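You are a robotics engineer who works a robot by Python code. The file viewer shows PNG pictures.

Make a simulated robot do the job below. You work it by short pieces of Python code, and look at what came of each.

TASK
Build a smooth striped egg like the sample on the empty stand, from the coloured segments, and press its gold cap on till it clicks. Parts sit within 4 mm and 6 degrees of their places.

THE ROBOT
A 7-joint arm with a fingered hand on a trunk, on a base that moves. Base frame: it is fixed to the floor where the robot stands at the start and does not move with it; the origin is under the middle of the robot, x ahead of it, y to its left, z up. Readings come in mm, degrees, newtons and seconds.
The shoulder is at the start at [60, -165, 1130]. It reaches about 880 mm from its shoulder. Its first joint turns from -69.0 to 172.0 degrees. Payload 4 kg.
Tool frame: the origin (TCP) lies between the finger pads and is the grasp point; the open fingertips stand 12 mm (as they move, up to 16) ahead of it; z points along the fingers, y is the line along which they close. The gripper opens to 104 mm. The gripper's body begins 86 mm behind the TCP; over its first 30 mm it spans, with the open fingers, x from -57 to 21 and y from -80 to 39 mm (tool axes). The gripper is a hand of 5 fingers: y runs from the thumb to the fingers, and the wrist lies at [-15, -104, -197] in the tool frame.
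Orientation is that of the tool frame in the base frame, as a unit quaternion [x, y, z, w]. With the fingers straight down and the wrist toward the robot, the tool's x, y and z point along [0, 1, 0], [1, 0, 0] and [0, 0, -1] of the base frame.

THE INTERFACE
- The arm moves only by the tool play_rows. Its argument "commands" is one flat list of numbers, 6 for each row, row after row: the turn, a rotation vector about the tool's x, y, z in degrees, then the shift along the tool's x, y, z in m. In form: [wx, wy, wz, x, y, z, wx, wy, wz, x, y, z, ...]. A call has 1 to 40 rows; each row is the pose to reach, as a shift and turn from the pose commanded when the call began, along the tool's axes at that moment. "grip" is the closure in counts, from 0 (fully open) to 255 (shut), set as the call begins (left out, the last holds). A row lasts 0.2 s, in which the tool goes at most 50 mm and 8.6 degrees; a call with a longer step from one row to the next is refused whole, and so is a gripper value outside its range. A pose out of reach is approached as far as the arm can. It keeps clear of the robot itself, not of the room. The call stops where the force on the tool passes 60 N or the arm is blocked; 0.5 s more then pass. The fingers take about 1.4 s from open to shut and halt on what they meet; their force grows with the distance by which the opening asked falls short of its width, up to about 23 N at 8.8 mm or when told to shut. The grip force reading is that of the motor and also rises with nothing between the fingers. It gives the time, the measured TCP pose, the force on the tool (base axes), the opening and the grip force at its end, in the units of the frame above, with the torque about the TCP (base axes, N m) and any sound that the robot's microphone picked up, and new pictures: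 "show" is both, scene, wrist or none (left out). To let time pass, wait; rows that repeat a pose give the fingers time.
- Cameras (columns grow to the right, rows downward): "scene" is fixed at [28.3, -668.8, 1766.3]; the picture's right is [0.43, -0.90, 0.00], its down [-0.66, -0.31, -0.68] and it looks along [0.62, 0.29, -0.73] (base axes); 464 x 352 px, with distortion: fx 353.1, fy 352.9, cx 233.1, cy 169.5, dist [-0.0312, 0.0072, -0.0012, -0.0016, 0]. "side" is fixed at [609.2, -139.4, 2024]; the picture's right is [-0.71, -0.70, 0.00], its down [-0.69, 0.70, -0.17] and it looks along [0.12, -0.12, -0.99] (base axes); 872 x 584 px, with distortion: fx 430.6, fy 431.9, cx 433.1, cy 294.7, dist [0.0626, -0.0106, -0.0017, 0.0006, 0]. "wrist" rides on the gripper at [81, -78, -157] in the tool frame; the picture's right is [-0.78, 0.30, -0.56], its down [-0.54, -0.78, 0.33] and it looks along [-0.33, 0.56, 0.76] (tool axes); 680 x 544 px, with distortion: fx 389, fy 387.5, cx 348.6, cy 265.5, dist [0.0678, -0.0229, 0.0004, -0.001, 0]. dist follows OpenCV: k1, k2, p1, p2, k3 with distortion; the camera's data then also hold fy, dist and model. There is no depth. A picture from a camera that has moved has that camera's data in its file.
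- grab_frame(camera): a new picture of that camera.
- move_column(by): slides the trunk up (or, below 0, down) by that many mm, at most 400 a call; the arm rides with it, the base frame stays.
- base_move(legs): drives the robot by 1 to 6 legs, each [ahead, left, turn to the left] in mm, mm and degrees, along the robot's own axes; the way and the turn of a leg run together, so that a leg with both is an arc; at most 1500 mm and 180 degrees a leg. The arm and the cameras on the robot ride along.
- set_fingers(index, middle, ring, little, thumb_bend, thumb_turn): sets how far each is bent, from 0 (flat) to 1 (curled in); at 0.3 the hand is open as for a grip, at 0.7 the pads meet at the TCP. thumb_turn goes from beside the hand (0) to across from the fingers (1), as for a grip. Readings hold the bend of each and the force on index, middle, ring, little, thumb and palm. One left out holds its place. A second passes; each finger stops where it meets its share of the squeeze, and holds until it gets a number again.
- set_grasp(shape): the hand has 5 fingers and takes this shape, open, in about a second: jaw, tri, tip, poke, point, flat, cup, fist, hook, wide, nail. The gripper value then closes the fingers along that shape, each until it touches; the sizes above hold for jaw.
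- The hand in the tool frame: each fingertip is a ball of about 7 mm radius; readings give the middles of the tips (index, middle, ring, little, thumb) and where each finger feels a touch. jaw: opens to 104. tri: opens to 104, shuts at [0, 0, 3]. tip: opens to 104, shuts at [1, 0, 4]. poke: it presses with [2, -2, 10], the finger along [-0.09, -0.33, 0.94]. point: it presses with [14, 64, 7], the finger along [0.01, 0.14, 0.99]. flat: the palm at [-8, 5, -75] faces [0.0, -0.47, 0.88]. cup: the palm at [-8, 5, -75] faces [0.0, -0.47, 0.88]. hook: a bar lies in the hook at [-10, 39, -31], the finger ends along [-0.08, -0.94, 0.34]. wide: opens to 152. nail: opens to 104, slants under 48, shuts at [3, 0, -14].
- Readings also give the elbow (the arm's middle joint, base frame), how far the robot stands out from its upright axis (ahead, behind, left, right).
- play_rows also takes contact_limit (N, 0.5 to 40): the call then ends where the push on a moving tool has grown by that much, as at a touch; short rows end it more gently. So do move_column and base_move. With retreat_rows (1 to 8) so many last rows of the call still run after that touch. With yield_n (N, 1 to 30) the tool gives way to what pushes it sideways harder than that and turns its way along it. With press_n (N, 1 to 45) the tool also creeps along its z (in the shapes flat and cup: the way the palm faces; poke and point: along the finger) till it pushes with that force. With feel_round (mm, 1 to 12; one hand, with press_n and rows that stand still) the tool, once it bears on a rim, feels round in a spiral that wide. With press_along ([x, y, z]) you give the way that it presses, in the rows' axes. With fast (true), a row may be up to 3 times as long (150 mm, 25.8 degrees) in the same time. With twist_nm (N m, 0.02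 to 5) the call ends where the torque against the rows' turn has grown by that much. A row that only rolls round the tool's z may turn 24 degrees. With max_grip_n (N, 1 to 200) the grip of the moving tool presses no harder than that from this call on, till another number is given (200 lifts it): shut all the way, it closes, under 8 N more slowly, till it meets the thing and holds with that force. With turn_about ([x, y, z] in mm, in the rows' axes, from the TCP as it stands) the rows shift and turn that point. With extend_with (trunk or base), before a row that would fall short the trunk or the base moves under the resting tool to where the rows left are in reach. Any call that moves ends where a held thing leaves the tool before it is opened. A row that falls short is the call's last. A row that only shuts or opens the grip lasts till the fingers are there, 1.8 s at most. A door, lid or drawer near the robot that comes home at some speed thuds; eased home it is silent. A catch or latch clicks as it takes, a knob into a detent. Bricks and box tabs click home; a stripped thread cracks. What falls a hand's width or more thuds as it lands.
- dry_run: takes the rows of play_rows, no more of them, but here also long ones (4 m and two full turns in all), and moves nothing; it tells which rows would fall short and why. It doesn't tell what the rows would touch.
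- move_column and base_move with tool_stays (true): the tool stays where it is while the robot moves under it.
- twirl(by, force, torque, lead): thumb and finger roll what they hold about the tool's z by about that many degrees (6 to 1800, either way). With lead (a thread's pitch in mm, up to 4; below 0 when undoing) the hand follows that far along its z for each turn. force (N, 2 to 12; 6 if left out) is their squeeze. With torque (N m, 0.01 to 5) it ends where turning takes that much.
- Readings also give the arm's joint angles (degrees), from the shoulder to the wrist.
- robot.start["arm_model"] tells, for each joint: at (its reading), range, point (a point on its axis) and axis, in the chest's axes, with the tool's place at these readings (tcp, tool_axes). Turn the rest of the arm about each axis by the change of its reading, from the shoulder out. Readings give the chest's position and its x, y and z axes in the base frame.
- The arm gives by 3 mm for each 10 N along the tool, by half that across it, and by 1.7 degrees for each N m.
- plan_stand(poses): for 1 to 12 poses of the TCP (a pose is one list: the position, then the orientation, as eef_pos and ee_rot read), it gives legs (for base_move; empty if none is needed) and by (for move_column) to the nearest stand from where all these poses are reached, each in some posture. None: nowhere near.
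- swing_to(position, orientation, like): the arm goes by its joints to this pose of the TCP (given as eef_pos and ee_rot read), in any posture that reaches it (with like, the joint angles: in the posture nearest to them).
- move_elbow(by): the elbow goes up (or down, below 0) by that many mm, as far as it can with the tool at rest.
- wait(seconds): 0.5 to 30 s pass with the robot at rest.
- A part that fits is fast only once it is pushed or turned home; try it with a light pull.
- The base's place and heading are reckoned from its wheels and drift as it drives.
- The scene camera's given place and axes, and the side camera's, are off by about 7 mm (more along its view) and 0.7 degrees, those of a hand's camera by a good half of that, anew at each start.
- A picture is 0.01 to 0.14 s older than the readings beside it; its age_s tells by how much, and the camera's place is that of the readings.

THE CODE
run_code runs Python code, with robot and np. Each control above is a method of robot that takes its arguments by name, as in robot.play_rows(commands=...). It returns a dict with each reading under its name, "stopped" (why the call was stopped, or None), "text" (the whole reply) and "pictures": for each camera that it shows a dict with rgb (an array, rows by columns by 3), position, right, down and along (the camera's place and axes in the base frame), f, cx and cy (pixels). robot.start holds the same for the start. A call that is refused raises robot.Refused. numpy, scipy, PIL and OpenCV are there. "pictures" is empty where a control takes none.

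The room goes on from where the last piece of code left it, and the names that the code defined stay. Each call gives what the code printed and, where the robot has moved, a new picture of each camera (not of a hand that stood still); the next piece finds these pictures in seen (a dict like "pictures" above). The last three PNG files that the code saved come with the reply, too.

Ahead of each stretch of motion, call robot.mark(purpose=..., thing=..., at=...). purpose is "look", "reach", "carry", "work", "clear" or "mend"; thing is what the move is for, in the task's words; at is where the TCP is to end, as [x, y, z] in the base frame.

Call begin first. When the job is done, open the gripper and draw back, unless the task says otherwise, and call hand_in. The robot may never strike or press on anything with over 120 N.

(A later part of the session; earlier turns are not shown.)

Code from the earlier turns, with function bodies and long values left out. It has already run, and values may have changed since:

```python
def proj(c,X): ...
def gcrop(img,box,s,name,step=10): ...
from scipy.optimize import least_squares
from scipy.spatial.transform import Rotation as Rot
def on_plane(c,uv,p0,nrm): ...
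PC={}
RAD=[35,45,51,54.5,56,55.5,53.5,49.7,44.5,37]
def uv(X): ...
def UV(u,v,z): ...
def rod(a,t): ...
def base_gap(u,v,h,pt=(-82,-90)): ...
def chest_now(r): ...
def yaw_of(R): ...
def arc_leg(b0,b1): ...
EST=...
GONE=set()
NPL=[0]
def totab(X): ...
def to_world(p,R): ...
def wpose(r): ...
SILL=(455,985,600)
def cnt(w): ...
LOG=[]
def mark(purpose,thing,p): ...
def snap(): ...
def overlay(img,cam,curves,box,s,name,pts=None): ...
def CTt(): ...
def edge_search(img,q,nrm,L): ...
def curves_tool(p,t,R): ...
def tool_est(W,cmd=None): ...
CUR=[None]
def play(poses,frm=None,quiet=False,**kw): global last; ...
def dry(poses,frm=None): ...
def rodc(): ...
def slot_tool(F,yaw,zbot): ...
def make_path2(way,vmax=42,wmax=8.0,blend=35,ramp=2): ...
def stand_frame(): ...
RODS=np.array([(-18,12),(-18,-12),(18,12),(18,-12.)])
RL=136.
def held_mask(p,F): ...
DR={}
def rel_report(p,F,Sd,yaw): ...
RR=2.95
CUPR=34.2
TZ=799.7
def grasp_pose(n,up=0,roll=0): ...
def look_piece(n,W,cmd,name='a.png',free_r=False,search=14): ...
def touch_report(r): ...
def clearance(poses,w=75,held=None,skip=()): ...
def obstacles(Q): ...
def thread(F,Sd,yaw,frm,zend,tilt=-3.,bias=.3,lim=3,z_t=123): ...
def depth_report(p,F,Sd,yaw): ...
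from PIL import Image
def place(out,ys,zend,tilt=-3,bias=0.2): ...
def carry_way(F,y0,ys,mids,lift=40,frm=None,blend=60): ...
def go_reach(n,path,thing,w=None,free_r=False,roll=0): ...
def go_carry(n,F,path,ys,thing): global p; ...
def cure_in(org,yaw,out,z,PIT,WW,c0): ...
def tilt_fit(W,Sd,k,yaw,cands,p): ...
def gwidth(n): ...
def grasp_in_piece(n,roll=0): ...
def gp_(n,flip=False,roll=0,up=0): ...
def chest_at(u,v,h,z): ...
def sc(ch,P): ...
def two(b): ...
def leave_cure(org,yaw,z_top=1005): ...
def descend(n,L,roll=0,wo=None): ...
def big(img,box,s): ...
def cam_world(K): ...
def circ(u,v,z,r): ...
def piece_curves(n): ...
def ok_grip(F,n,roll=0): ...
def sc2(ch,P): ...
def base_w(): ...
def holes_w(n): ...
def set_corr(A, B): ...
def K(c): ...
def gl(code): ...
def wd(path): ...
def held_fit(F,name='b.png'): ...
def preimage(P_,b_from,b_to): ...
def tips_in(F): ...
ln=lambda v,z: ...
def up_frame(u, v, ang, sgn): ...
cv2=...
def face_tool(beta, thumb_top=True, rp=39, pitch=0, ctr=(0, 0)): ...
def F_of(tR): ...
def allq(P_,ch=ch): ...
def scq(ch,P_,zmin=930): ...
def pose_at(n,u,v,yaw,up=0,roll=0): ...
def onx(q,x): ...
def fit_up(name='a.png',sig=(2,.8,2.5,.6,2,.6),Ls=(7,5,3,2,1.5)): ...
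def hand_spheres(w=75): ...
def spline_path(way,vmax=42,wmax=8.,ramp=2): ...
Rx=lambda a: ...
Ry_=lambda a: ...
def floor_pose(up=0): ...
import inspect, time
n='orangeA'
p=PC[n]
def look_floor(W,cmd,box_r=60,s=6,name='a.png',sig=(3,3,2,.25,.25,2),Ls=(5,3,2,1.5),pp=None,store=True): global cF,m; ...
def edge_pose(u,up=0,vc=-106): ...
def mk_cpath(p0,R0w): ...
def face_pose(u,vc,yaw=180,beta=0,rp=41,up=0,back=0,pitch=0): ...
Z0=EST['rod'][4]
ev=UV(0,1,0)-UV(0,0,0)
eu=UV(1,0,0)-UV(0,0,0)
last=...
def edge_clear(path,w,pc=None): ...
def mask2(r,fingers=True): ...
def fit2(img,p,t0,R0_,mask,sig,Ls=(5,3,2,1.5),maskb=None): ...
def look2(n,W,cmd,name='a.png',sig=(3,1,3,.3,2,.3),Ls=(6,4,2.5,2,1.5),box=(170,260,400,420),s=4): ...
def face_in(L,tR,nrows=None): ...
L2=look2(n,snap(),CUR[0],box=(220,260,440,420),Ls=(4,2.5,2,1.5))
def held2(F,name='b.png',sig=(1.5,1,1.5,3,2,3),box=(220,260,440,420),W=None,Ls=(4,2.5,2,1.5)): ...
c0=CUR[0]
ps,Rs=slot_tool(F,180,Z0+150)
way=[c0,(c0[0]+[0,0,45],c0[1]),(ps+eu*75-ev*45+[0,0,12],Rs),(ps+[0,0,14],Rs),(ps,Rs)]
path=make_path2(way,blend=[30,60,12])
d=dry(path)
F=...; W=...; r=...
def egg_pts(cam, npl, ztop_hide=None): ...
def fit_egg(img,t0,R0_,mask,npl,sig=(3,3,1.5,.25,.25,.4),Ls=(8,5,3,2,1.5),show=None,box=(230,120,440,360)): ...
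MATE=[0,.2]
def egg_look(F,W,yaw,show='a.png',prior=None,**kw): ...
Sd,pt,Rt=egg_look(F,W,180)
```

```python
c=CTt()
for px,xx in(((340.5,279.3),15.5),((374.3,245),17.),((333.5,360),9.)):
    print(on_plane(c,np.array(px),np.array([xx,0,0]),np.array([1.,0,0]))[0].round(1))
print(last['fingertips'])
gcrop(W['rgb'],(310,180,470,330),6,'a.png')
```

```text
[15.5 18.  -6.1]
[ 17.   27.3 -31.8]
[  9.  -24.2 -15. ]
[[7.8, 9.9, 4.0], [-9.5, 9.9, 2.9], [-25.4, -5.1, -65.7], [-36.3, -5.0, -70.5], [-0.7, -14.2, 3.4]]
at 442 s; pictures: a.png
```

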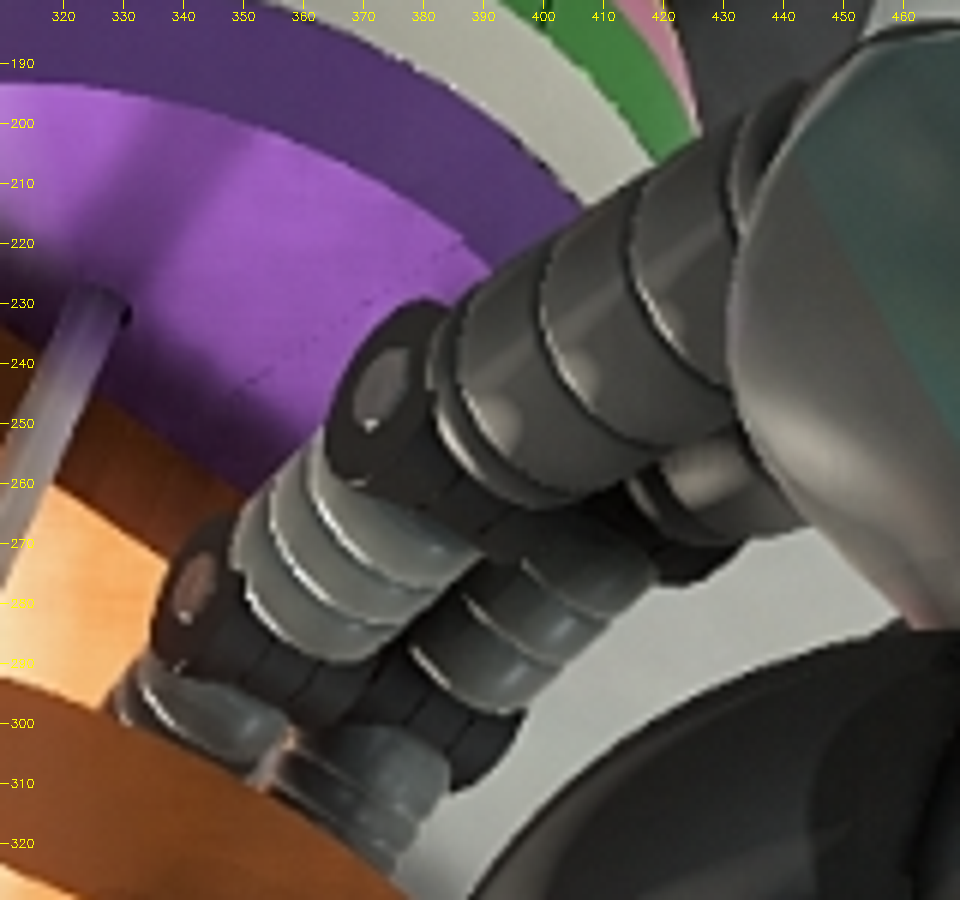

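```python
r=thread(F,Sd,180,(pt,Rt),109.5,tilt=-1.5,bias=0,lim=2.5)
W=snap();F=held2(F,W=W);Sd,pt,Rt=egg_look(F,W,180,prior=(pt+Rt@Sd['t'],Rt@Sd['R']));depth_report(p,F,Sd,180)
```

```text
t 445.1 stop stopped in row 13: the force on the tool changed by as much as was asked; the commanded pose now lies on the row's line, as far along as the tool got tcp [ -3.1 -48.  963.5] yaw -142.3 err [-0.7  1.1 10.7] F [0.2, 1.8, -1.1] w 7.4 ff [6.9, 7.5, 0.0, 0.1, 13.8, 0.1] q [  84   17 -109   90   30  -82  -70] {'touch': [[9.6, 5.0, 3.6], [-7.9, 6.6, 4.5], None, None, [0.4, -8.4, 3.3]], 'stopped in row 13': "the force on the tool changed by as much as was asked; the commanded pose now lies on the row's line, as far along as the tool got"}
 touch 0 [9.6, 5.0, 3.6] dist 4.0 down -80.0; touch 1 [-7.9, 6.6, 4.5] dist 2.7 down -77.0; touch 4 [0.4, -8.4, 3.3] dist 5.9 down 79.0;
held [-0.5 -9.5 45.8] moved [-1.  -0.   0.7] turned [ 0.5  2.7 -0.9] 129 124 tips [[8.0, 42.2, 18.0], [-8.6, 41.9, 17.6], [-0.7, 42.3, -5.5]]
stand [-0.32 -0.71 -0.12  0.13 -0.21 -0.4 ] 182 142 [0.2  0.33 0.29 0.17 0.18 0.25] {3: (39, -0.27, 0.35), 4: (33, 0.56, 0.56), 5: (29, 0.07, 0.3), 6: (28, -0.31, 0.41), 20: (11, 0.36, 0.36), 21: (27, 0.01, 0.18), 33: (15, -0.12, 0.25)}
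holes from tips (along, out, down) [array([ 0.16, -1.05, 15.9 ]), array([ 0.11, -2.  , 14.32])] tilt [ 0.1  2.5 -1.5]
hole offsets top [array([-0.5, -1. ]), array([-0.5, -2. ])] bottom [array([ 0.2, -1. ]), array([ 0.1, -2. ])]
at 445 s; pictures: scene, wrist, side, b.png, a.png
```

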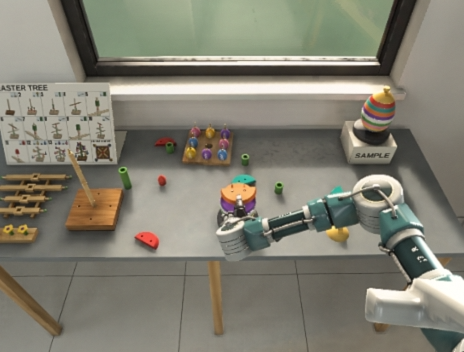

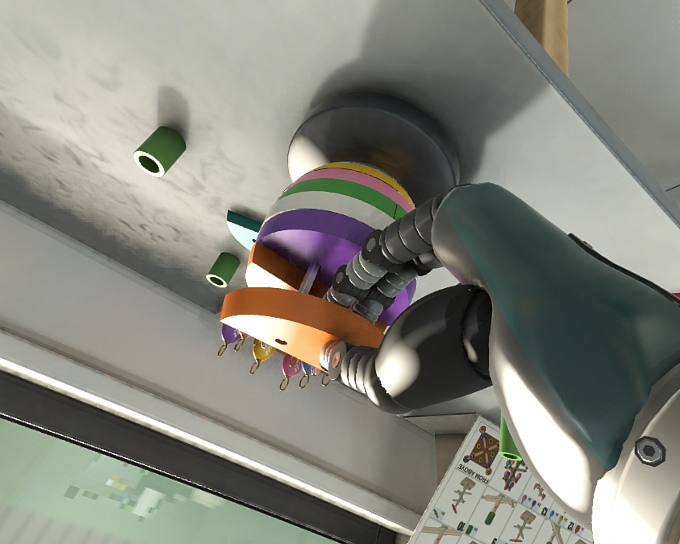

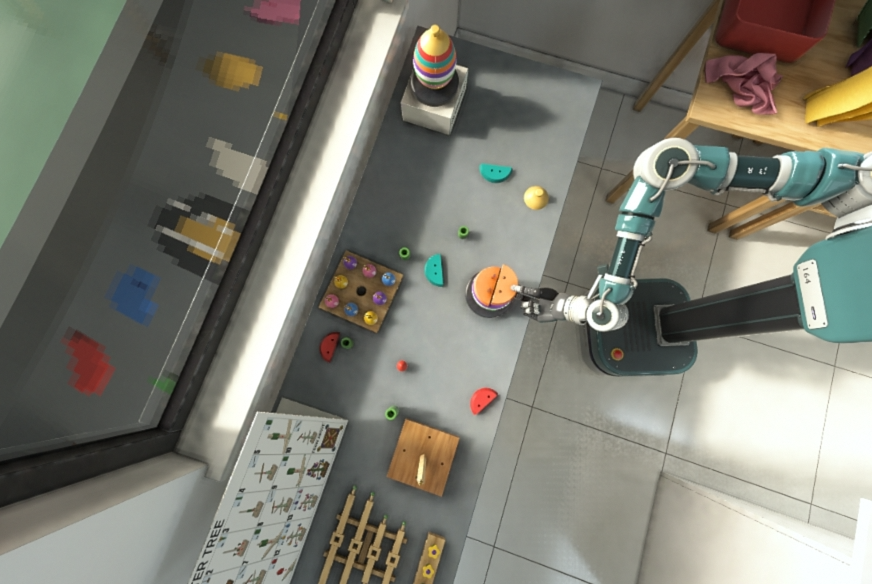

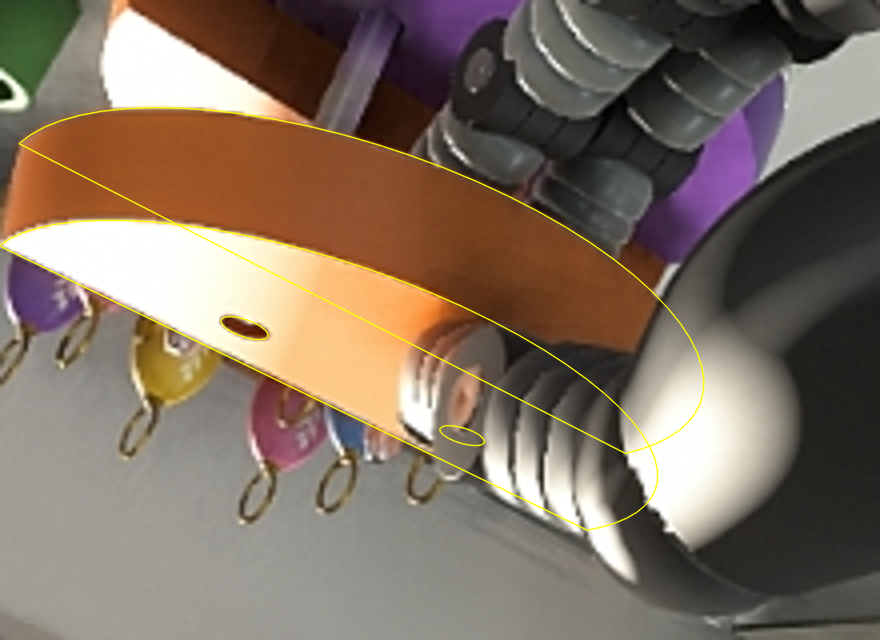

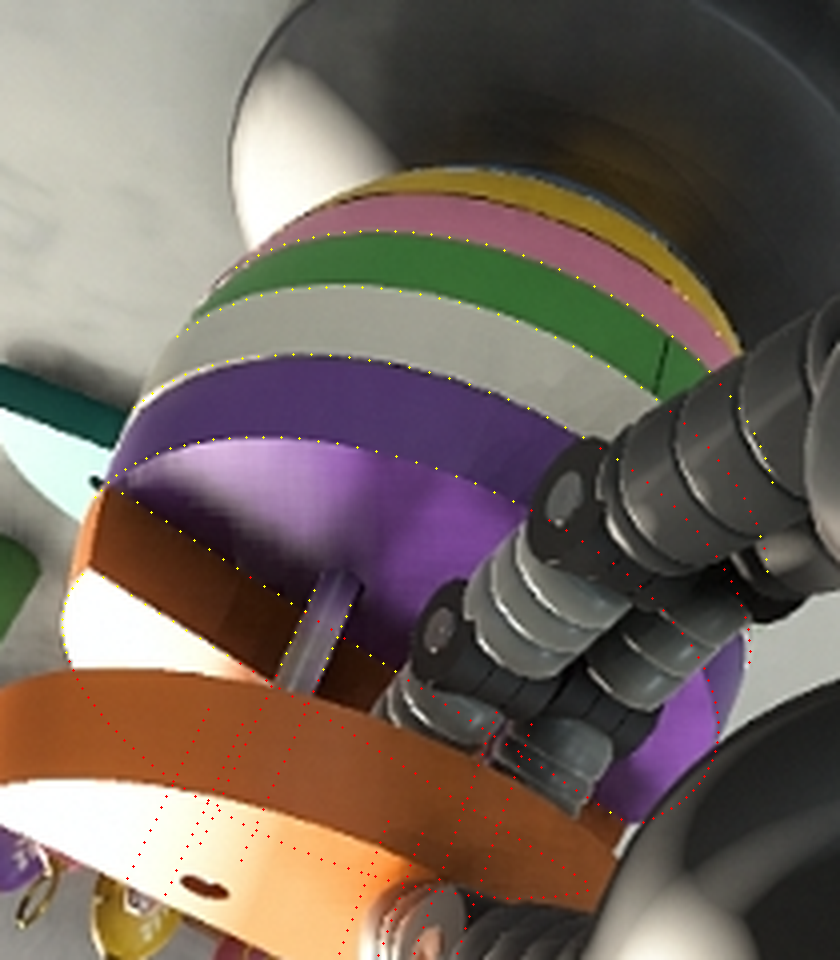

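```python
print(last['bend'],last['fingertips'])
def fingers(**kw):
    global last
    r=robot.set_fingers(**kw);last=r;LOG.append(r);print('t',r['time'],r['bend'],r['fingertips'][0],r['fingertips'][1],r['fingertips'][4],r['finger forces'],r['force']);return r
c0=wpose(last);mark('carry','orange segment',c0[0]-ev*22-[0,0,26])
r=fingers(thumb_bend=round(last['bend'][4]-.09,2))
W=snap();F=held2(F,W=W,sig=(2,2,2,4,2,3),Ls=(6,4,2.5,2,1.5))
pt,Rt=tool_est(W,None);print('tips',[(totab(pt+Rt@np.array(last['fingertips'][k]))-[*uv(rodc()),Z0]).round(1) for k in(0,1,4)])
```

```text
[0.68, 0.68, 1.0, 1.0, 0.66, 1.0] [[9.0, 8.9, 4.0], [-7.6, 9.2, 4.0], [-25.4, -5.1, -65.7], [-36.3, -5.0, -70.5], [-0.7, -14.2, 3.4]]
t 446.1 [0.67, 0.68, 1.0, 1.0, 0.58, 1.0] [10.1, 8.5, 4.0] [-7.6, 9.2, 4.0] [-0.8, -27.7, 3.1] [0.2, 0.2, 0.0, 0.0, 0.0, 0.1] [-0.4, -1.5, -0.9]
held [-0.5 -7.1 47.4] moved [-0.   2.3  1.7] turned [-6.3 -0.3  1. ] 135 126 tips [[10.1, 41.8, 20.0], [-7.6, 41.8, 20.0], [0.5, 46.0, -16.4]]
tips [array([ 10.9, -40.8, 118.9]), array([ -6.8, -40.7, 118.1]), array([ -0.3, -40.8, 155.1])]
at 446 s; pictures: scene, wrist, side, b.png
```

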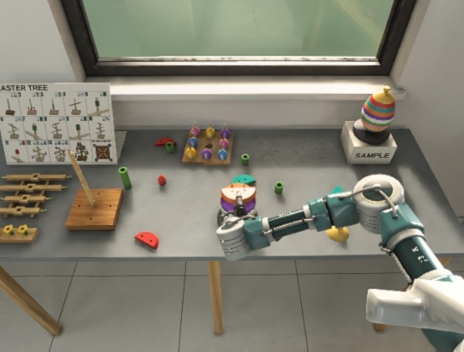

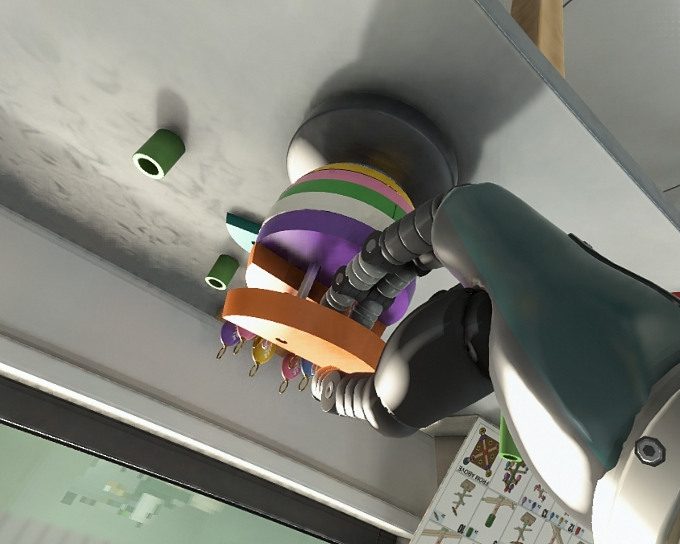

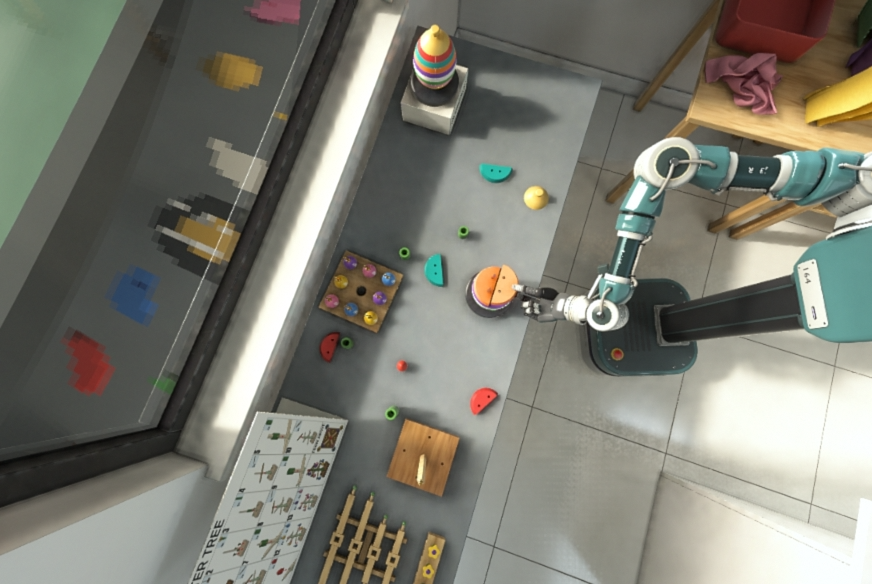

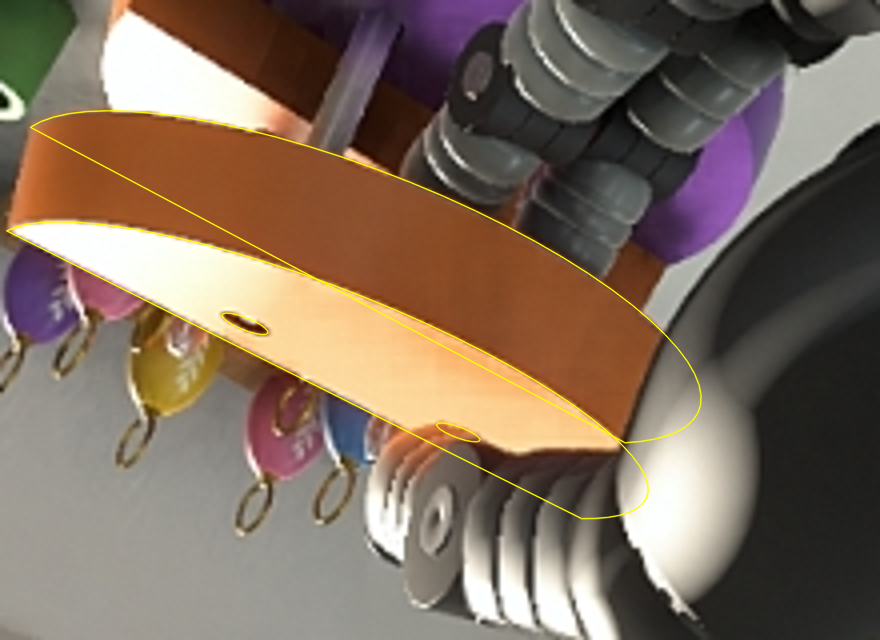

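```python
c0=wpose(last)
pr=[(0.3,-2.5),(.7,-6),(1.3,-9.5),(3,-12.7),(6,-15.2),(9.5,-17.8),(12.5,-20),(15,-22),(17.5,-23.7),(20,-25.2),(24,-26.5),(29,-27),(33,-27)]
r=play([(c0[0]-ev*a+[0,0,z],c0[1]) for a,z in pr],frm=c0,contact_limit=3)
W=snap();big(W['rgb'],(190,130,450,400),4).rotate(180).save('a.png')
```

```text
t 449.1 stop None tcp [ -1.3 -80.7 936.5] yaw -163.5 err [-0.8 -0.9  0.4] F [0.4, 0.1, 0.2] w 21.9 ff [0.1, 0.0, 0.0, 0.0, 0.0, 0.0] q [  80   16 -110   93   28  -85  -66] {}
at 449 s; pictures: scene, wrist, side, a.png
```

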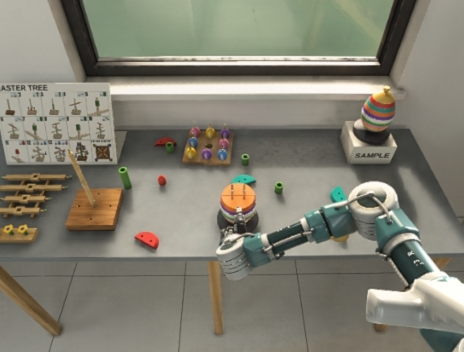

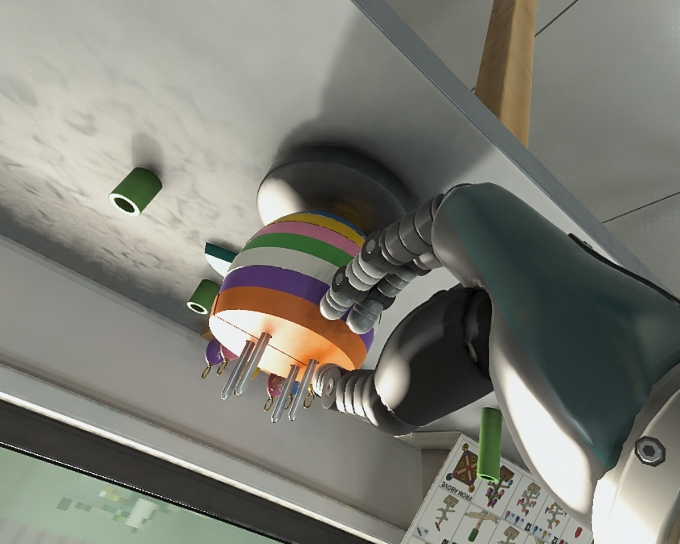

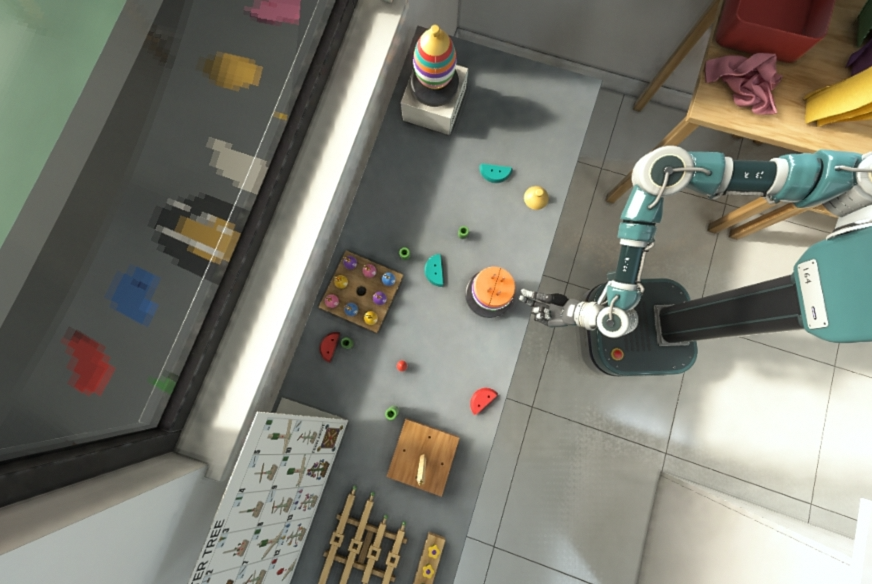

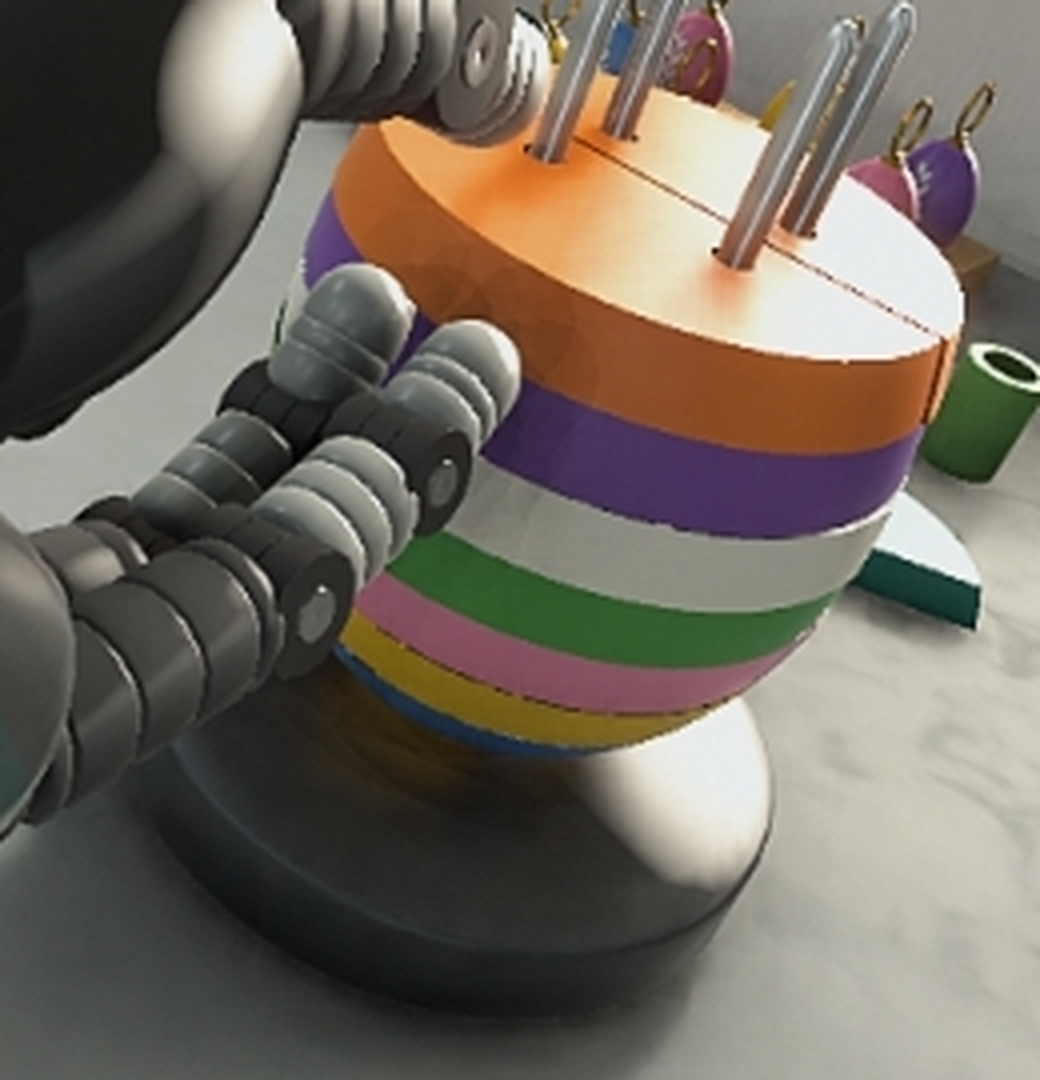

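```python
NPL[0]=14
def dirw(yaw): a=np.radians(yaw);return -np.sin(a)*eu+np.cos(a)*ev
def lev(u,v,z,fy,pitch=-2.4):
    zz=-dirw(fy);y=np.array([0,0,-1.]);return UV(u,v,z),np.c_[np.cross(y,zz),y,zz]@rod(np.array([1.,0,0]),np.radians(pitch))
def slot_lev(fy,z=975,r=38): a=np.radians(fy);return lev(-r*np.sin(a),r*np.cos(a),z,fy)
import itertools
fys=[65,100,120,135,150,180,210,225,240,270,295,315,330]
print('      ',fys)
for B in [(185,-682,20),(180,-520,20),(200,-400,20),(50,-520,20),(50,-520,-10),(-100,-600,0),(-100,-480,0),(-100,-480,-25),(-250,-520,0),(-250,-520,-25),(-380,-400,-20)]:
    for z in (1232,1380):
        chz=chest_at(*B,z);print(B,z,round(base_gap(*B)),[scq(chz,slot_lev(f),900) for f in fys],'|',[scq(chz,lev(u,-150,807,180),850) for u in(-330,-200,-110,110,170,250)])
```

```text
[65, 100, 120, 135, 150, 180, 210, 225, 240, 270, 295, 315, 330]
(185, -682, 20) 1232 386 [-99, -99, -99, 0, 20, 33, 41, 43, 23, 51, -99, -99, -99] | [-99, -7, 17, 39, 35, 30]
(185, -682, 20) 1380 386 [-99, -99, -99, -99, 8, 37, 55, 52, 32, 27, -99, -99, -99] | [-99, -99, -99, 44, 51, 59]
(180, -520, 20) 1232 232 [-99, -99, 3, 8, 12, 21, 15, 14, 18, 35, 47, 30, 16] | [-99, -2, 14, 28, 22, 16]
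(180, -520, 20) 1380 232 [-99, -99, -99, 9, 15, 28, 34, 33, 36, 52, 47, 17, -99] | [-99, -99, 0, 39, 45, 48]
(200, -400, 20) 1232 126 [-99, -4, -1, 1, 3, 9, 7, 2, 2, 16, 35, 43, 33] | [-99, -18, 2, 12, 23, 17]
(200, -400, 20) 1380 126 [-99, -99, -3, 2, 4, 11, 27, 23, 23, 34, 52, 47, 36] | [-99, -99, -50, 19, 38, 42]
(50, -520, 20) 1232 187 [-99, 11, 14, 14, 17, 11, 3, 6, 14, 36, 38, 26, 16] | [-2, 13, 18, 17, 15, 15]
(50, -520, 20) 1380 187 [-99, 14, 18, 16, 15, 30, 23, 26, 32, 53, 41, 28, -99] | [-99, 11, 29, 48, 46, 47]
(50, -520, -10) 1232 144 [-99, -99, -4, 1, 6, 24, 18, 21, 24, 52, 35, 2, -99] | [-50, -1, 16, 24, 21, 20]
(50, -520, -10) 1380 144 [-99, -99, -10, 3, 13, 33, 36, 39, 36, 49, 21, -99, -99] | [-99, -50, 3, 48, 52, 51]
(-100, -600, 0) 1232 248 [-99, 13, 18, 19, 23, 20, 24, 20, 41, 38, 3, -99, -99] | [11, 31, 34, 25, 27, 33]
(-100, -600, 0) 1380 248 [-99, 1, 21, 24, 29, 38, 41, 38, 55, 32, -99, -99, -99] | [-8, 26, 40, 56, 58, 63]
(-100, -480, 0) 1232 128 [5, 15, 16, 14, 16, 1, 3, 11, 21, 44, 31, 19, 10] | [8, 22, 25, 15, 18, 24]
(-100, -480, 0) 1380 128 [-99, 15, 16, 14, 24, 22, 23, 30, 39, 50, 34, 12, -99] | [-50, 28, 43, 47, 49, 55]
(-100, -480, -25) 1232 99 [-99, -3, 3, 8, 14, 13, 15, 23, 31, 44, 24, -99, -99] | [-14, 21, 31, 20, 22, 28]
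(-100, -480, -25) 1380 99 [-99, -4, 6, 11, 23, 32, 33, 39, 50, 47, -99, -99, -99] | [-50, 2, 35, 51, 53, 58]
(-250, -520, 0) 1232 169 [11, 13, 16, 16, 12, 7, 20, 31, 44, 30, 12, -99, -99] | [30, 22, 18, 27, 34, 27]
(-250, -520, 0) 1380 169 [13, 19, 18, 28, 31, 27, 38, 49, 55, 34, -99, -99, -99] | [32, 50, 49, 58, 65, 53]
(-250, -520, -25) 1232 199 [-99, 12, 20, 21, 25, 19, 27, 37, 52, 26, -99, -99, -99] | [24, 29, 24, 32, 39, 50]
(-250, -520, -25) 1380 199 [-99, 12, 21, 28, 39, 37, 39, 53, 55, -99, -99, -99, -99] | [16, 40, 51, 63, 61, 48]
(-380, -400, -20) 1232 132 [14, 14, 13, 8, 4, 9, 22, 42, 42, 22, 0, -99, -99] | [20, 14, 16, 31, 37, 15]
(-380, -400, -20) 1380 132 [17, 17, 30, 28, 24, 29, 47, 54, 44, 12, -99, -99, -99] | [49, 46, 48, 54, 43, 22]
at 449 s; pictures: none, as the robot has not moved
```

```python
from scipy.optimize import minimize
from scipy.interpolate import CubicSpline
for nm in('tealA','tealB','redA','redB'): PC[nm]['gp']=(12,12.3);PC[nm]['flip']=False
PC['redB']['flip']=True
print(SILL,[round(gwidth(a),1) for a in('tealA','redA','redB')])
def piece_state(nm): return np.r_[uv(PC[nm]['c']),np.degrees(np.arctan2(-(PC[nm]['m']@eu),PC[nm]['m']@ev))]
def body_pts(nm,w=None):
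    p_=PC[nm];t,R=grasp_in_piece(nm);H=hand_spheres(w or gwidth(nm));Hp=t+H[:,:3]@R.T
    th=np.linspace(0,np.pi,13);rr=p_['rb']-2
    X=np.r_[np.c_[rr*np.cos(th),2+(rr-2)*np.sin(th),th*0+11],[(s*rr,2,11) for s in(-.66,-.33,0,.33,.66)]]
    return np.r_[Hp,X],np.r_[H[:,3],np.full(len(X),2.)]
def place_pts(S,B):
    a=np.radians(S[:,2])[:,None];mu,mv=-np.sin(a),np.cos(a);xu,xv=-mv,mu
    return np.stack([S[:,:1]+B[:,0]*xu+B[:,1]*mu,S[:,1:2]+B[:,0]*xv+B[:,1]*mv,TZ+14-B[:,2]+0*a],-1)
def sd_half(Q,st,rb):
    a=np.radians(st[2]);d=Q[...,:2]-st[:2];y=-d[...,0]*np.sin(a)+d[...,1]*np.cos(a);x=np.abs(d[...,0]*np.cos(a)+d[...,1]*np.sin(a))
    h=np.where(y>0,np.hypot(x,y)-rb,np.hypot(np.maximum(x-rb,0),y));return np.where(h>0,np.hypot(h,np.maximum(Q[...,2]-814,0)),np.maximum(h,Q[...,2]-814))
def slide_clear(nm,S,others,detail=False):
    B,rad=body_pts(nm);Q=place_pts(S,B);o=obstacles(Q);o.pop('table')
    for k,st in others.items(): o[k]=sd_half(Q,np.array(st,float),PC[k]['rb'])
    if detail: return {k:(round(float((d-rad).min()),1),)+tuple(int(i) for i in np.unravel_index((d-rad).argmin(),d.shape)) for k,d in o.items() if (d-rad).min()<25}
    return np.min(list(o.values()),0)-rad
def dense(Wp,N=70):
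    s=np.linspace(0,1,len(Wp));return CubicSpline(s,Wp,bc_type='natural')(np.linspace(0,1,N))
def plan_slide(nm,Wp,others,want=16,N=50):
    Wp=np.array(Wp,float);sc_=np.array([1,1,1.2])
    def f(x):
        A=np.r_[Wp[:1],x.reshape(-1,3),Wp[-1:]];S=dense(A,N);c=slide_clear(nm,S,others)
        return np.r_[(np.diff(S,axis=0)*sc_).ravel()*.12,(np.diff(S,2,axis=0)*sc_).ravel()*1.0,np.sqrt((np.maximum(want-c,0)**2).sum(1)+1e-9)*1.0]
    x=least_squares(f,Wp[1:-1].ravel(),diff_step=None,x_scale=10,max_nfev=40).x;A=np.r_[Wp[:1],x.reshape(-1,3),Wp[-1:]]
    print(nm,A.round().astype(int).tolist(),slide_clear(nm,dense(A,120),others,True));return A
ST0={k:piece_state(k) for k in('tealA','tealB','redA','redB')};print(ST0)
print(totab(pose_at('redB',*ST0['redB'])[0]),place_pts(ST0['redB'][None],grasp_in_piece('redB')[0][None]))
END={'redB':(-240,-117,-105),'redA':(-135,-112,160),'tealB':(125,-114,125),'tealA':(225,-112,225)}
t0_=time.time();PL={}
PL['redB']=plan_slide('redB',[ST0['redB'],(-275,-92,-55),(-255,-102,-82),END['redB']],{})
PL['redA']=plan_slide('redA',[ST0['redA'],(-310,368,10),(-335,340,25),(-325,270,40),(-315,190,50),(-310,120,65),(-260,40,100),(-180,-40,140),END['redA']],{'redB':END['redB']})
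PL['tealB']=plan_slide('tealB',[ST0['tealB'],(55,140,70),(95,105,115),(125,65,128),(140,-20,125),END['tealB']],{'tealA':ST0['tealA']})
PL['tealA']=plan_slide('tealA',[ST0['tealA'],(310,65,125),(245,10,160),(222,-55,200),END['tealA']],{'tealB':END['tealB']})
print(time.time()-t0_)
```

```text
(455, 985, 600) [np.float64(44.5), np.float64(37.2), 37.9]
{'tealA': array([376.14325473,  89.76453452, 100.83348421]), 'tealB': array([ 25.91379279, 148.07812538,  22.70527938]), 'redA': array([-278.93590354,  362.66434922,    0.45541157]), 'redB': array([-294.92549438,  -84.35614326,  -30.87534584])}
[-285.12269796  -67.96085811  814.89963779] [[[-285.12269796  -67.96085811  814.89963779]]]
redB [[-295, -84, -31], [-277, -95, -56], [-258, -106, -80], [-240, -117, -105]] {}
redA [[-279, 363, 0], [-315, 368, 10], [-331, 337, 25], [-327, 269, 39], [-325, 210, 36], [-295, 115, 82], [-257, 34, 107], [-159, -24, 133], [-135, -112, 160]] {'wall': (15.7, 12, 6), 'rods': (15.4, 108, 20), 'tubes': (0.2, 70, 5), 'tray': (21.8, 0, 13), 'poster': (23.7, 20, 20), 'redB': (13.9, 110, 4)}
tealB [[26, 148, 23], [69, 138, 53], [105, 95, 84], [142, 57, 118], [145, -20, 128], [125, -114, 125]] {'rods': (15.6, 13, 20), 'stand': (15.4, 60, 3), 'egg': (20.5, 97, 15), 'tubes': (15.6, 63, 35)}
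tealA [[376, 90, 101], [305, 60, 131], [247, 21, 163], [220, -39, 195], [225, -112, 225]] {'cap': (16.0, 53, 25)}
31.44010066986084
at 449 s; pictures: none, as the robot has not moved
```

```python
V1=plan_slide('redA',[ST0['redA'],(-312,366,0),(-338,335,-20),(-340,270,-45),(-345,200,-70),(-335,130,-85),(-300,50,-95),(-265,-40,-100),(-240,-117,-105)],{'redB':(-135,-112,200)})
V2=plan_slide('redA',[ST0['redA'],(-312,368,10),(-332,335,20),(-310,275,30),(-255,235,50),(-205,190,65),(-180,100,100),(-160,0,130),END['redA']],{'redB':END['redB']})
V3=plan_slide('redA',[ST0['redA'],(-312,368,10),(-332,335,30),(-315,275,70),(-255,240,120),(-205,195,135),(-175,100,140),(-160,0,145),END['redA']],{'redB':END['redB']})
```

```text
redA [[-279, 363, 0], [-326, 332, 12], [-316, 259, -13], [-334, 217, -28], [-342, 152, -37], [-342, 117, -118], [-313, 98, -130], [-274, 2, -132], [-240, -117, -105]] {'wall': (22.1, 0, 6), 'tubes': (3.0, 63, 4), 'tray': (21.8, 0, 13), 'pole': (3.7, 66, 19), 'poster': (15.5, 18, 20), 'redB': (7.5, 119, 3)}
redA [[-279, 363, 0], [-317, 366, 9], [-330, 331, 18], [-312, 280, 32], [-278, 257, 64], [-173, 186, 113], [-162, 99, 99], [-146, 1, 120], [-135, -112, 160]] {'wall': (15.9, 10, 6), 'rods': (15.2, 105, 20), 'tubes': (3.5, 70, 3), 'tray': (2.0, 71, 35), 'poster': (17.9, 23, 20), 'redB': (12.8, 113, 4)}
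redA [[-279, 363, 0], [-316, 366, 9], [-330, 332, 33], [-316, 281, 70], [-261, 246, 81], [-167, 184, 130], [-174, 102, 143], [-165, 2, 157], [-135, -112, 160]] {'wall': (15.9, 11, 6), 'rods': (10.3, 112, 20), 'tubes': (3.2, 68, 3), 'tray': (5.4, 70, 35), 'poster': (23.2, 17, 20), 'redB': (12.9, 111, 4)}
at 449 s; pictures: none, as the robot has not moved
```

```python
PL['redA']=V3
KP={k:[pose_at(k,*s) for s in dense(PL[k],5)] for k in PL}
PC['redB']['flip']=False;KP['redBs']=[pose_at('redB',*s) for s in dense(PL['redB'],3)];PC['redB']['flip']=True
res=[]
t0_=time.time()
for u in(-300,-240,-180,-120):
  for v in(-460,-410,-360):
    for h in(10,25,40):
      g=base_gap(u,v,h)
      if g<25: continue
      for z in(1150,1232,1320):
        chz=chest_at(u,v,h,z);a=scq(chz,KP['redA'][0],900)
        if a<5: continue
        S={k:[scq(chz,P_,900) for P_ in KP[k]] for k in KP};res.append((min(min(S[k]) for k in PL),(u,v,h,z),round(g),S))
res.sort(key=lambda a:-a[0])
for a in res[:10]: print(a)
print(time.time()-t0_)
```

```text
(-99, (-300, -460, 25, 1150), 112, {'redB': [31, 24, 17, 9, 2], 'redA': [28, 32, 44, 33, 20], 'tealB': [51, 18, 26, 25, 31], 'tealA': [-99, -99, 3, 22, 23], 'redBs': [4, 5, 12]})
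(-99, (-300, -460, 25, 1232), 112, {'redB': [39, 32, 25, 18, 12], 'redA': [8, 16, 32, 35, 29], 'tealB': [53, 38, 28, 23, 23], 'tealA': [-99, -99, -99, 14, 18], 'redBs': [13, 6, 20]})
(-99, (-300, -460, 40, 1150), 143, {'redB': [25, 19, 13, 6, 0], 'redA': [43, 46, 52, 33, 17], 'tealB': [32, 33, 22, 22, 17], 'tealA': [-99, -99, 15, 24, 28], 'redBs': [-2, 1, 5]})
(-99, (-300, -460, 40, 1232), 143, {'redB': [33, 27, 22, 16, 11], 'redA': [31, 35, 43, 35, 26], 'tealB': [38, 22, 10, 12, 16], 'tealA': [-99, -99, -99, 25, 29], 'redBs': [8, 6, 15]})
(-99, (-300, -410, 10, 1150), 63, {'redB': [29, 22, 14, 6, 0], 'redA': [33, 37, 49, 34, 17], 'tealB': [49, 49, 29, 18, 35], 'tealA': [-99, -99, -2, 16, 20], 'redBs': [5, 9, 13]})
(-99, (-300, -410, 10, 1232), 63, {'redB': [37, 30, 23, 16, 9], 'redA': [18, 23, 39, 37, 26], 'tealB': [57, 53, 33, 29, 31], 'tealA': [-99, -99, 0, 5, 14], 'redBs': [9, 9, 20]})
(-99, (-300, -410, 25, 1150), 77, {'redB': [21, 15, 8, 1, -4], 'redA': [50, 52, 55, 36, 12], 'tealB': [44, 25, 24, 26, 25], 'tealA': [-99, -99, 8, 20, 22], 'redBs': [-1, 2, 5]})
(-99, (-300, -410, 25, 1232), 77, {'redB': [30, 24, 17, 11, 6], 'redA': [40, 43, 52, 39, 21], 'tealB': [51, 8, 31, 16, 22], 'tealA': [-99, -99, 4, 14, 17], 'redBs': [5, 12, 15]})
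(-99, (-300, -410, 25, 1320), 77, {'redB': [42, 36, 31, 25, 21], 'redA': [18, 23, 36, 41, 34], 'tealB': [48, 44, 26, 21, 5], 'tealA': [-99, -99, -99, 10, 6], 'redBs': [21, 8, 24]})
(-99, (-300, -410, 40, 1150), 111, {'redB': [16, 10, 4, 0, -5], 'redA': [60, 62, 55, 35, 9], 'tealB': [29, 29, 28, 23, 15], 'tealA': [-99, -99, 11, 25, 28], 'redBs': [-7, -3, -1]})
2.712510347366333
at 449 s; pictures: none, as the robot has not moved
```

```python
KT=[lev(125,-150,807,180),lev(225,-150,807,180),lev(125,-150,900,175),slot_lev(152,990),slot_lev(152,950),slot_lev(222,990),slot_lev(222,950)]
res=[]
for u in(-60,0,60,120,180):
  for v in(-620,-570,-520,-470):
    for h in(-15,0,15,30):
      g=base_gap(u,v,h)
      if g<25: continue
      best=[]
      for z in(1150,1232,1320,1400):
        chz=chest_at(u,v,h,z);A=[scq(chz,P_,900) for k in('tealB','tealA') for P_ in KP[k]];B=[scq(chz,P_,860) for P_ in KT];best.append((z,A,B))
      za=max(best,key=lambda b:min(b[1]));zb=max(best,key=lambda b:min(b[2]));res.append((min(min(za[1]),min(zb[2])),(u,v,h),za[:2],zb[0],zb[2]))
res.sort(key=lambda a:-a[0])
for a in res[:12]: print(a)
```

```text
(21, (180, -570, 30), (1232, [44, 46, 45, 45, 44, 33, 32, 29, 27, 21]), 1400, [44, 50, 38, 22, 24, 35, 42])
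(17, (120, -570, 30), (1150, [60, 59, 47, 41, 34, 32, 28, 23, 22, 17]), 1400, [49, 50, 36, 21, 21, 32, 38])
(17, (180, -520, 30), (1320, [45, 47, 47, 51, 47, 36, 40, 37, 29, 25]), 1320, [40, 33, 24, 18, 18, 17, 23])
(16, (60, -520, 15), (1150, [61, 65, 46, 39, 30, 31, 28, 24, 18, 16]), 1320, [35, 33, 17, 17, 17, 16, 22])
(16, (60, -520, 30), (1232, [61, 65, 49, 43, 31, 33, 30, 31, 24, 17]), 1400, [48, 45, 31, 16, 17, 23, 30])
(16, (120, -570, 15), (1150, [46, 46, 44, 39, 42, 24, 24, 23, 20, 16]), 1400, [48, 55, 40, 20, 20, 38, 45])
(16, (120, -520, 15), (1232, [49, 54, 51, 45, 39, 36, 33, 30, 27, 22]), 1400, [46, 52, 38, 16, 18, 31, 38])
(16, (120, -520, 30), (1232, [65, 65, 52, 47, 32, 37, 33, 33, 28, 24]), 1400, [47, 45, 34, 16, 19, 25, 32])
(16, (180, -470, 30), (1320, [58, 61, 61, 56, 38, 48, 44, 43, 37, 30]), 1400, [39, 42, 32, 16, 17, 24, 31])
(14, (60, -470, 15), (1320, [56, 57, 54, 50, 41, 27, 37, 33, 25, 21]), 1400, [50, 49, 32, 14, 15, 22, 29])
(14, (120, -470, 30), (1320, [65, 65, 59, 53, 36, 45, 42, 37, 32, 28]), 1400, [45, 41, 33, 14, 14, 20, 27])
(14, (180, -620, 30), (1150, [35, 36, 34, 39, 47, 19, 23, 21, 17, 14]), 1400, [47, 54, 41, 24, 26, 43, 49])
at 449 s; pictures: none, as the robot has not moved
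```

```python
for B in[(180,-545,28,1320),(180,-560,30,1320),(190,-545,30,1320),(170,-540,27,1320),(180,-545,28,1290)]:
    chz=chest_at(*B);print(B,[scq(chz,P_,900) for k in('tealB','tealA') for P_ in KP[k]],[scq(chz,P_,860) for P_ in KT])
mark('clear','orange segment',wpose(last)[0]+[0,0,88])
r=robot.move_column(by=88);last=r;LOG.append(r);CUR[0]=None;print(r['stopped'],totab(wpose(r)[0]).round(1),r['chest position'],r['force'])
```

```text
(180, -545, 28, 1320) [34, 36, 36, 48, 52, 22, 30, 33, 26, 21] [41, 35, 26, 19, 18, 21, 27]
(180, -560, 30, 1320) [30, 32, 31, 47, 54, 14, 24, 30, 24, 19] [42, 35, 26, 18, 18, 23, 28]
(190, -545, 30, 1320) [34, 37, 37, 49, 52, 26, 32, 34, 27, 22] [41, 35, 24, 19, 18, 21, 27]
(170, -540, 27, 1320) [36, 38, 37, 48, 51, 23, 31, 33, 26, 21] [41, 34, 25, 19, 18, 20, 26]
(180, -545, 28, 1290) [41, 43, 42, 48, 48, 31, 35, 34, 27, 22] [36, 28, 21, 18, 19, 18, 23]
None [  -1.7  -80.3 1023.3] [113.4, -866.9, 1317.7] [0.4, -0.1, 0.2]
at 451 s; pictures: scene, wrist, side
```

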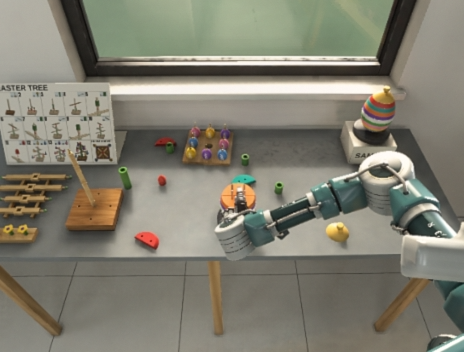

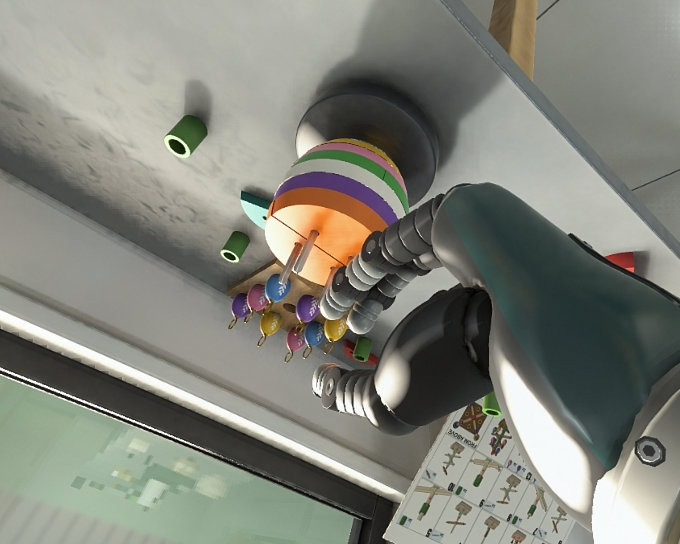

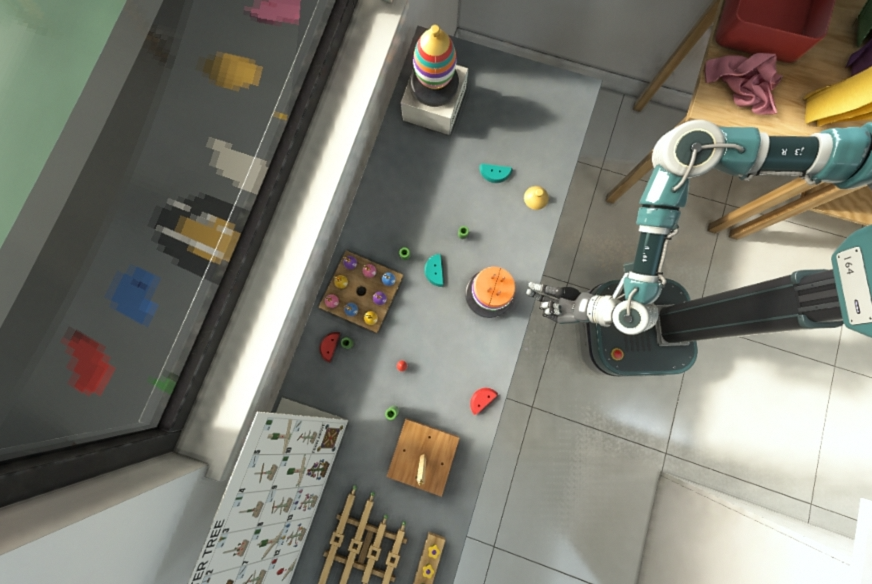

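```python
B4=(185,-540,28);b0=tuple(base_w());n='tealB';p=PC[n]
Pt=grasp_pose(n,150);Pp=preimage(Pt,b0,B4);print(totab(Pp[0]).round(),yaw_of(Pp[1]))
p0,R0w=wpose(last);ch0=to_world(*chest_now(last))
def turn_path(P0,P1,long=False,mid=None,**kw):
    rv=Rot.from_matrix(P0[1].T@P1[1]).as_rotvec();ang=np.linalg.norm(rv);ax=rv/ang
    if long: ang-=2*np.pi
    pos=(lambda s:P0[0]+(P1[0]-P0[0])*s) if mid is None else (lambda s:(1-s)**2*P0[0]+2*s*(1-s)*mid+s*s*P1[0])
    return spline_path([(pos(s),P0[1]@rod(ax,ang*s)) for s in np.linspace(0,1,11)],**kw)
path=turn_path((p0,R0w),Pp,mid=UV(85,-90,1030));d=dry(path)
print(len(path),d[:300],[scq(ch0,P_,900) for P_ in path[::3]],clearance(path,58))
bp=[preimage(Pp,tuple(np.array(b0)+(np.array(B4)-b0)*s),b0) for s in np.linspace(0,1,12)];print(totab(bp[-1][0]).round(),clearance(bp,58))
```

```text
[118.  43. 965.] 14.692834760469339
24 every row is in reach [30, 31, 33, 34, 40, 45, 50, 57] {'rods': (22, 'row', 13, 'sph', 3)}
[ 17. 169. 965.] {}
at 451 s; pictures: scene, wrist, side
```

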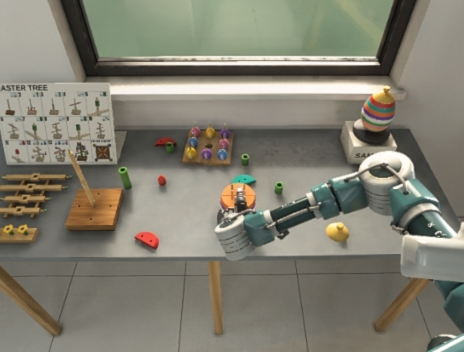

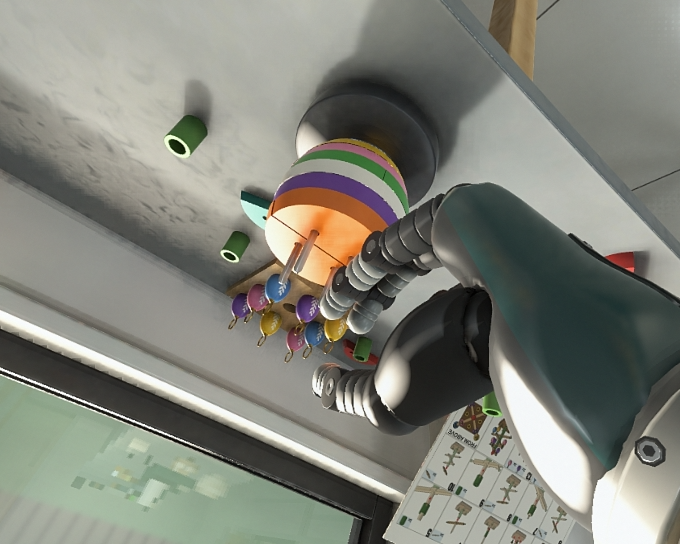

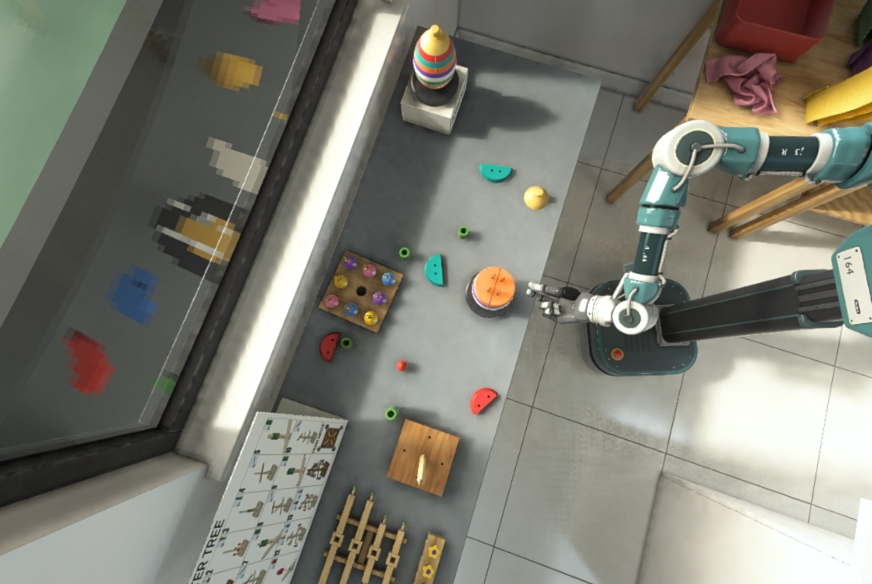

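```python
mark('reach','teal segment',grasp_pose(n,0)[0])
r=play(path,grip=cnt(58));print(r['shape'],r['fingertips'])
if not r['stopped']:
    r=robot.base_move(legs=[arc_leg(base_w(),B4)]);last=r;LOG.append(r);CUR[0]=None
    print(r['stopped'],r['time'],base_w().round(1),totab(wpose(r)[0]).round(1),r['joint angles'],'elbow',totab(to_world(np.array(r['elbow']),np.eye(3))[0]).round())
    W=snap();L0=look_piece(n,W,None,'a.png')
```

```text
t 455.9 stop None tcp [119.5  42.7 966.2] yaw 14.5 err [ 0.3 -1.8  1.3] F [-0.3, -0.2, 0.3] w 56.8 ff [0.1, 0.0, 0.0, 0.0, 0.0, 0.0] q [ 54  32 -53  72  33 -63  39] {}
tri [[9.0, 36.7, 3.9], [-9.6, 35.8, 4.1], [-25.1, -7.1, -54.4], [-35.8, -7.9, -62.4], [0.3, -37.5, 2.3]]
None 458.0 [ 185.1 -541.5   28.2] [ 15.5 166.8 966.3] [54.1, 31.7, -53.3, 71.8, 33.4, -63.3, 39.0] elbow [ 330. -120. 1151.]
tealB holes 2 shift [-3.5  2.2 -0.7] dyaw 0.43 shape [-0.11 -0.01 -0.02] n 142 136 med 0.1 sd [0.15 0.13 0.57]
at 458 s; pictures: scene, wrist, side, a.png
```

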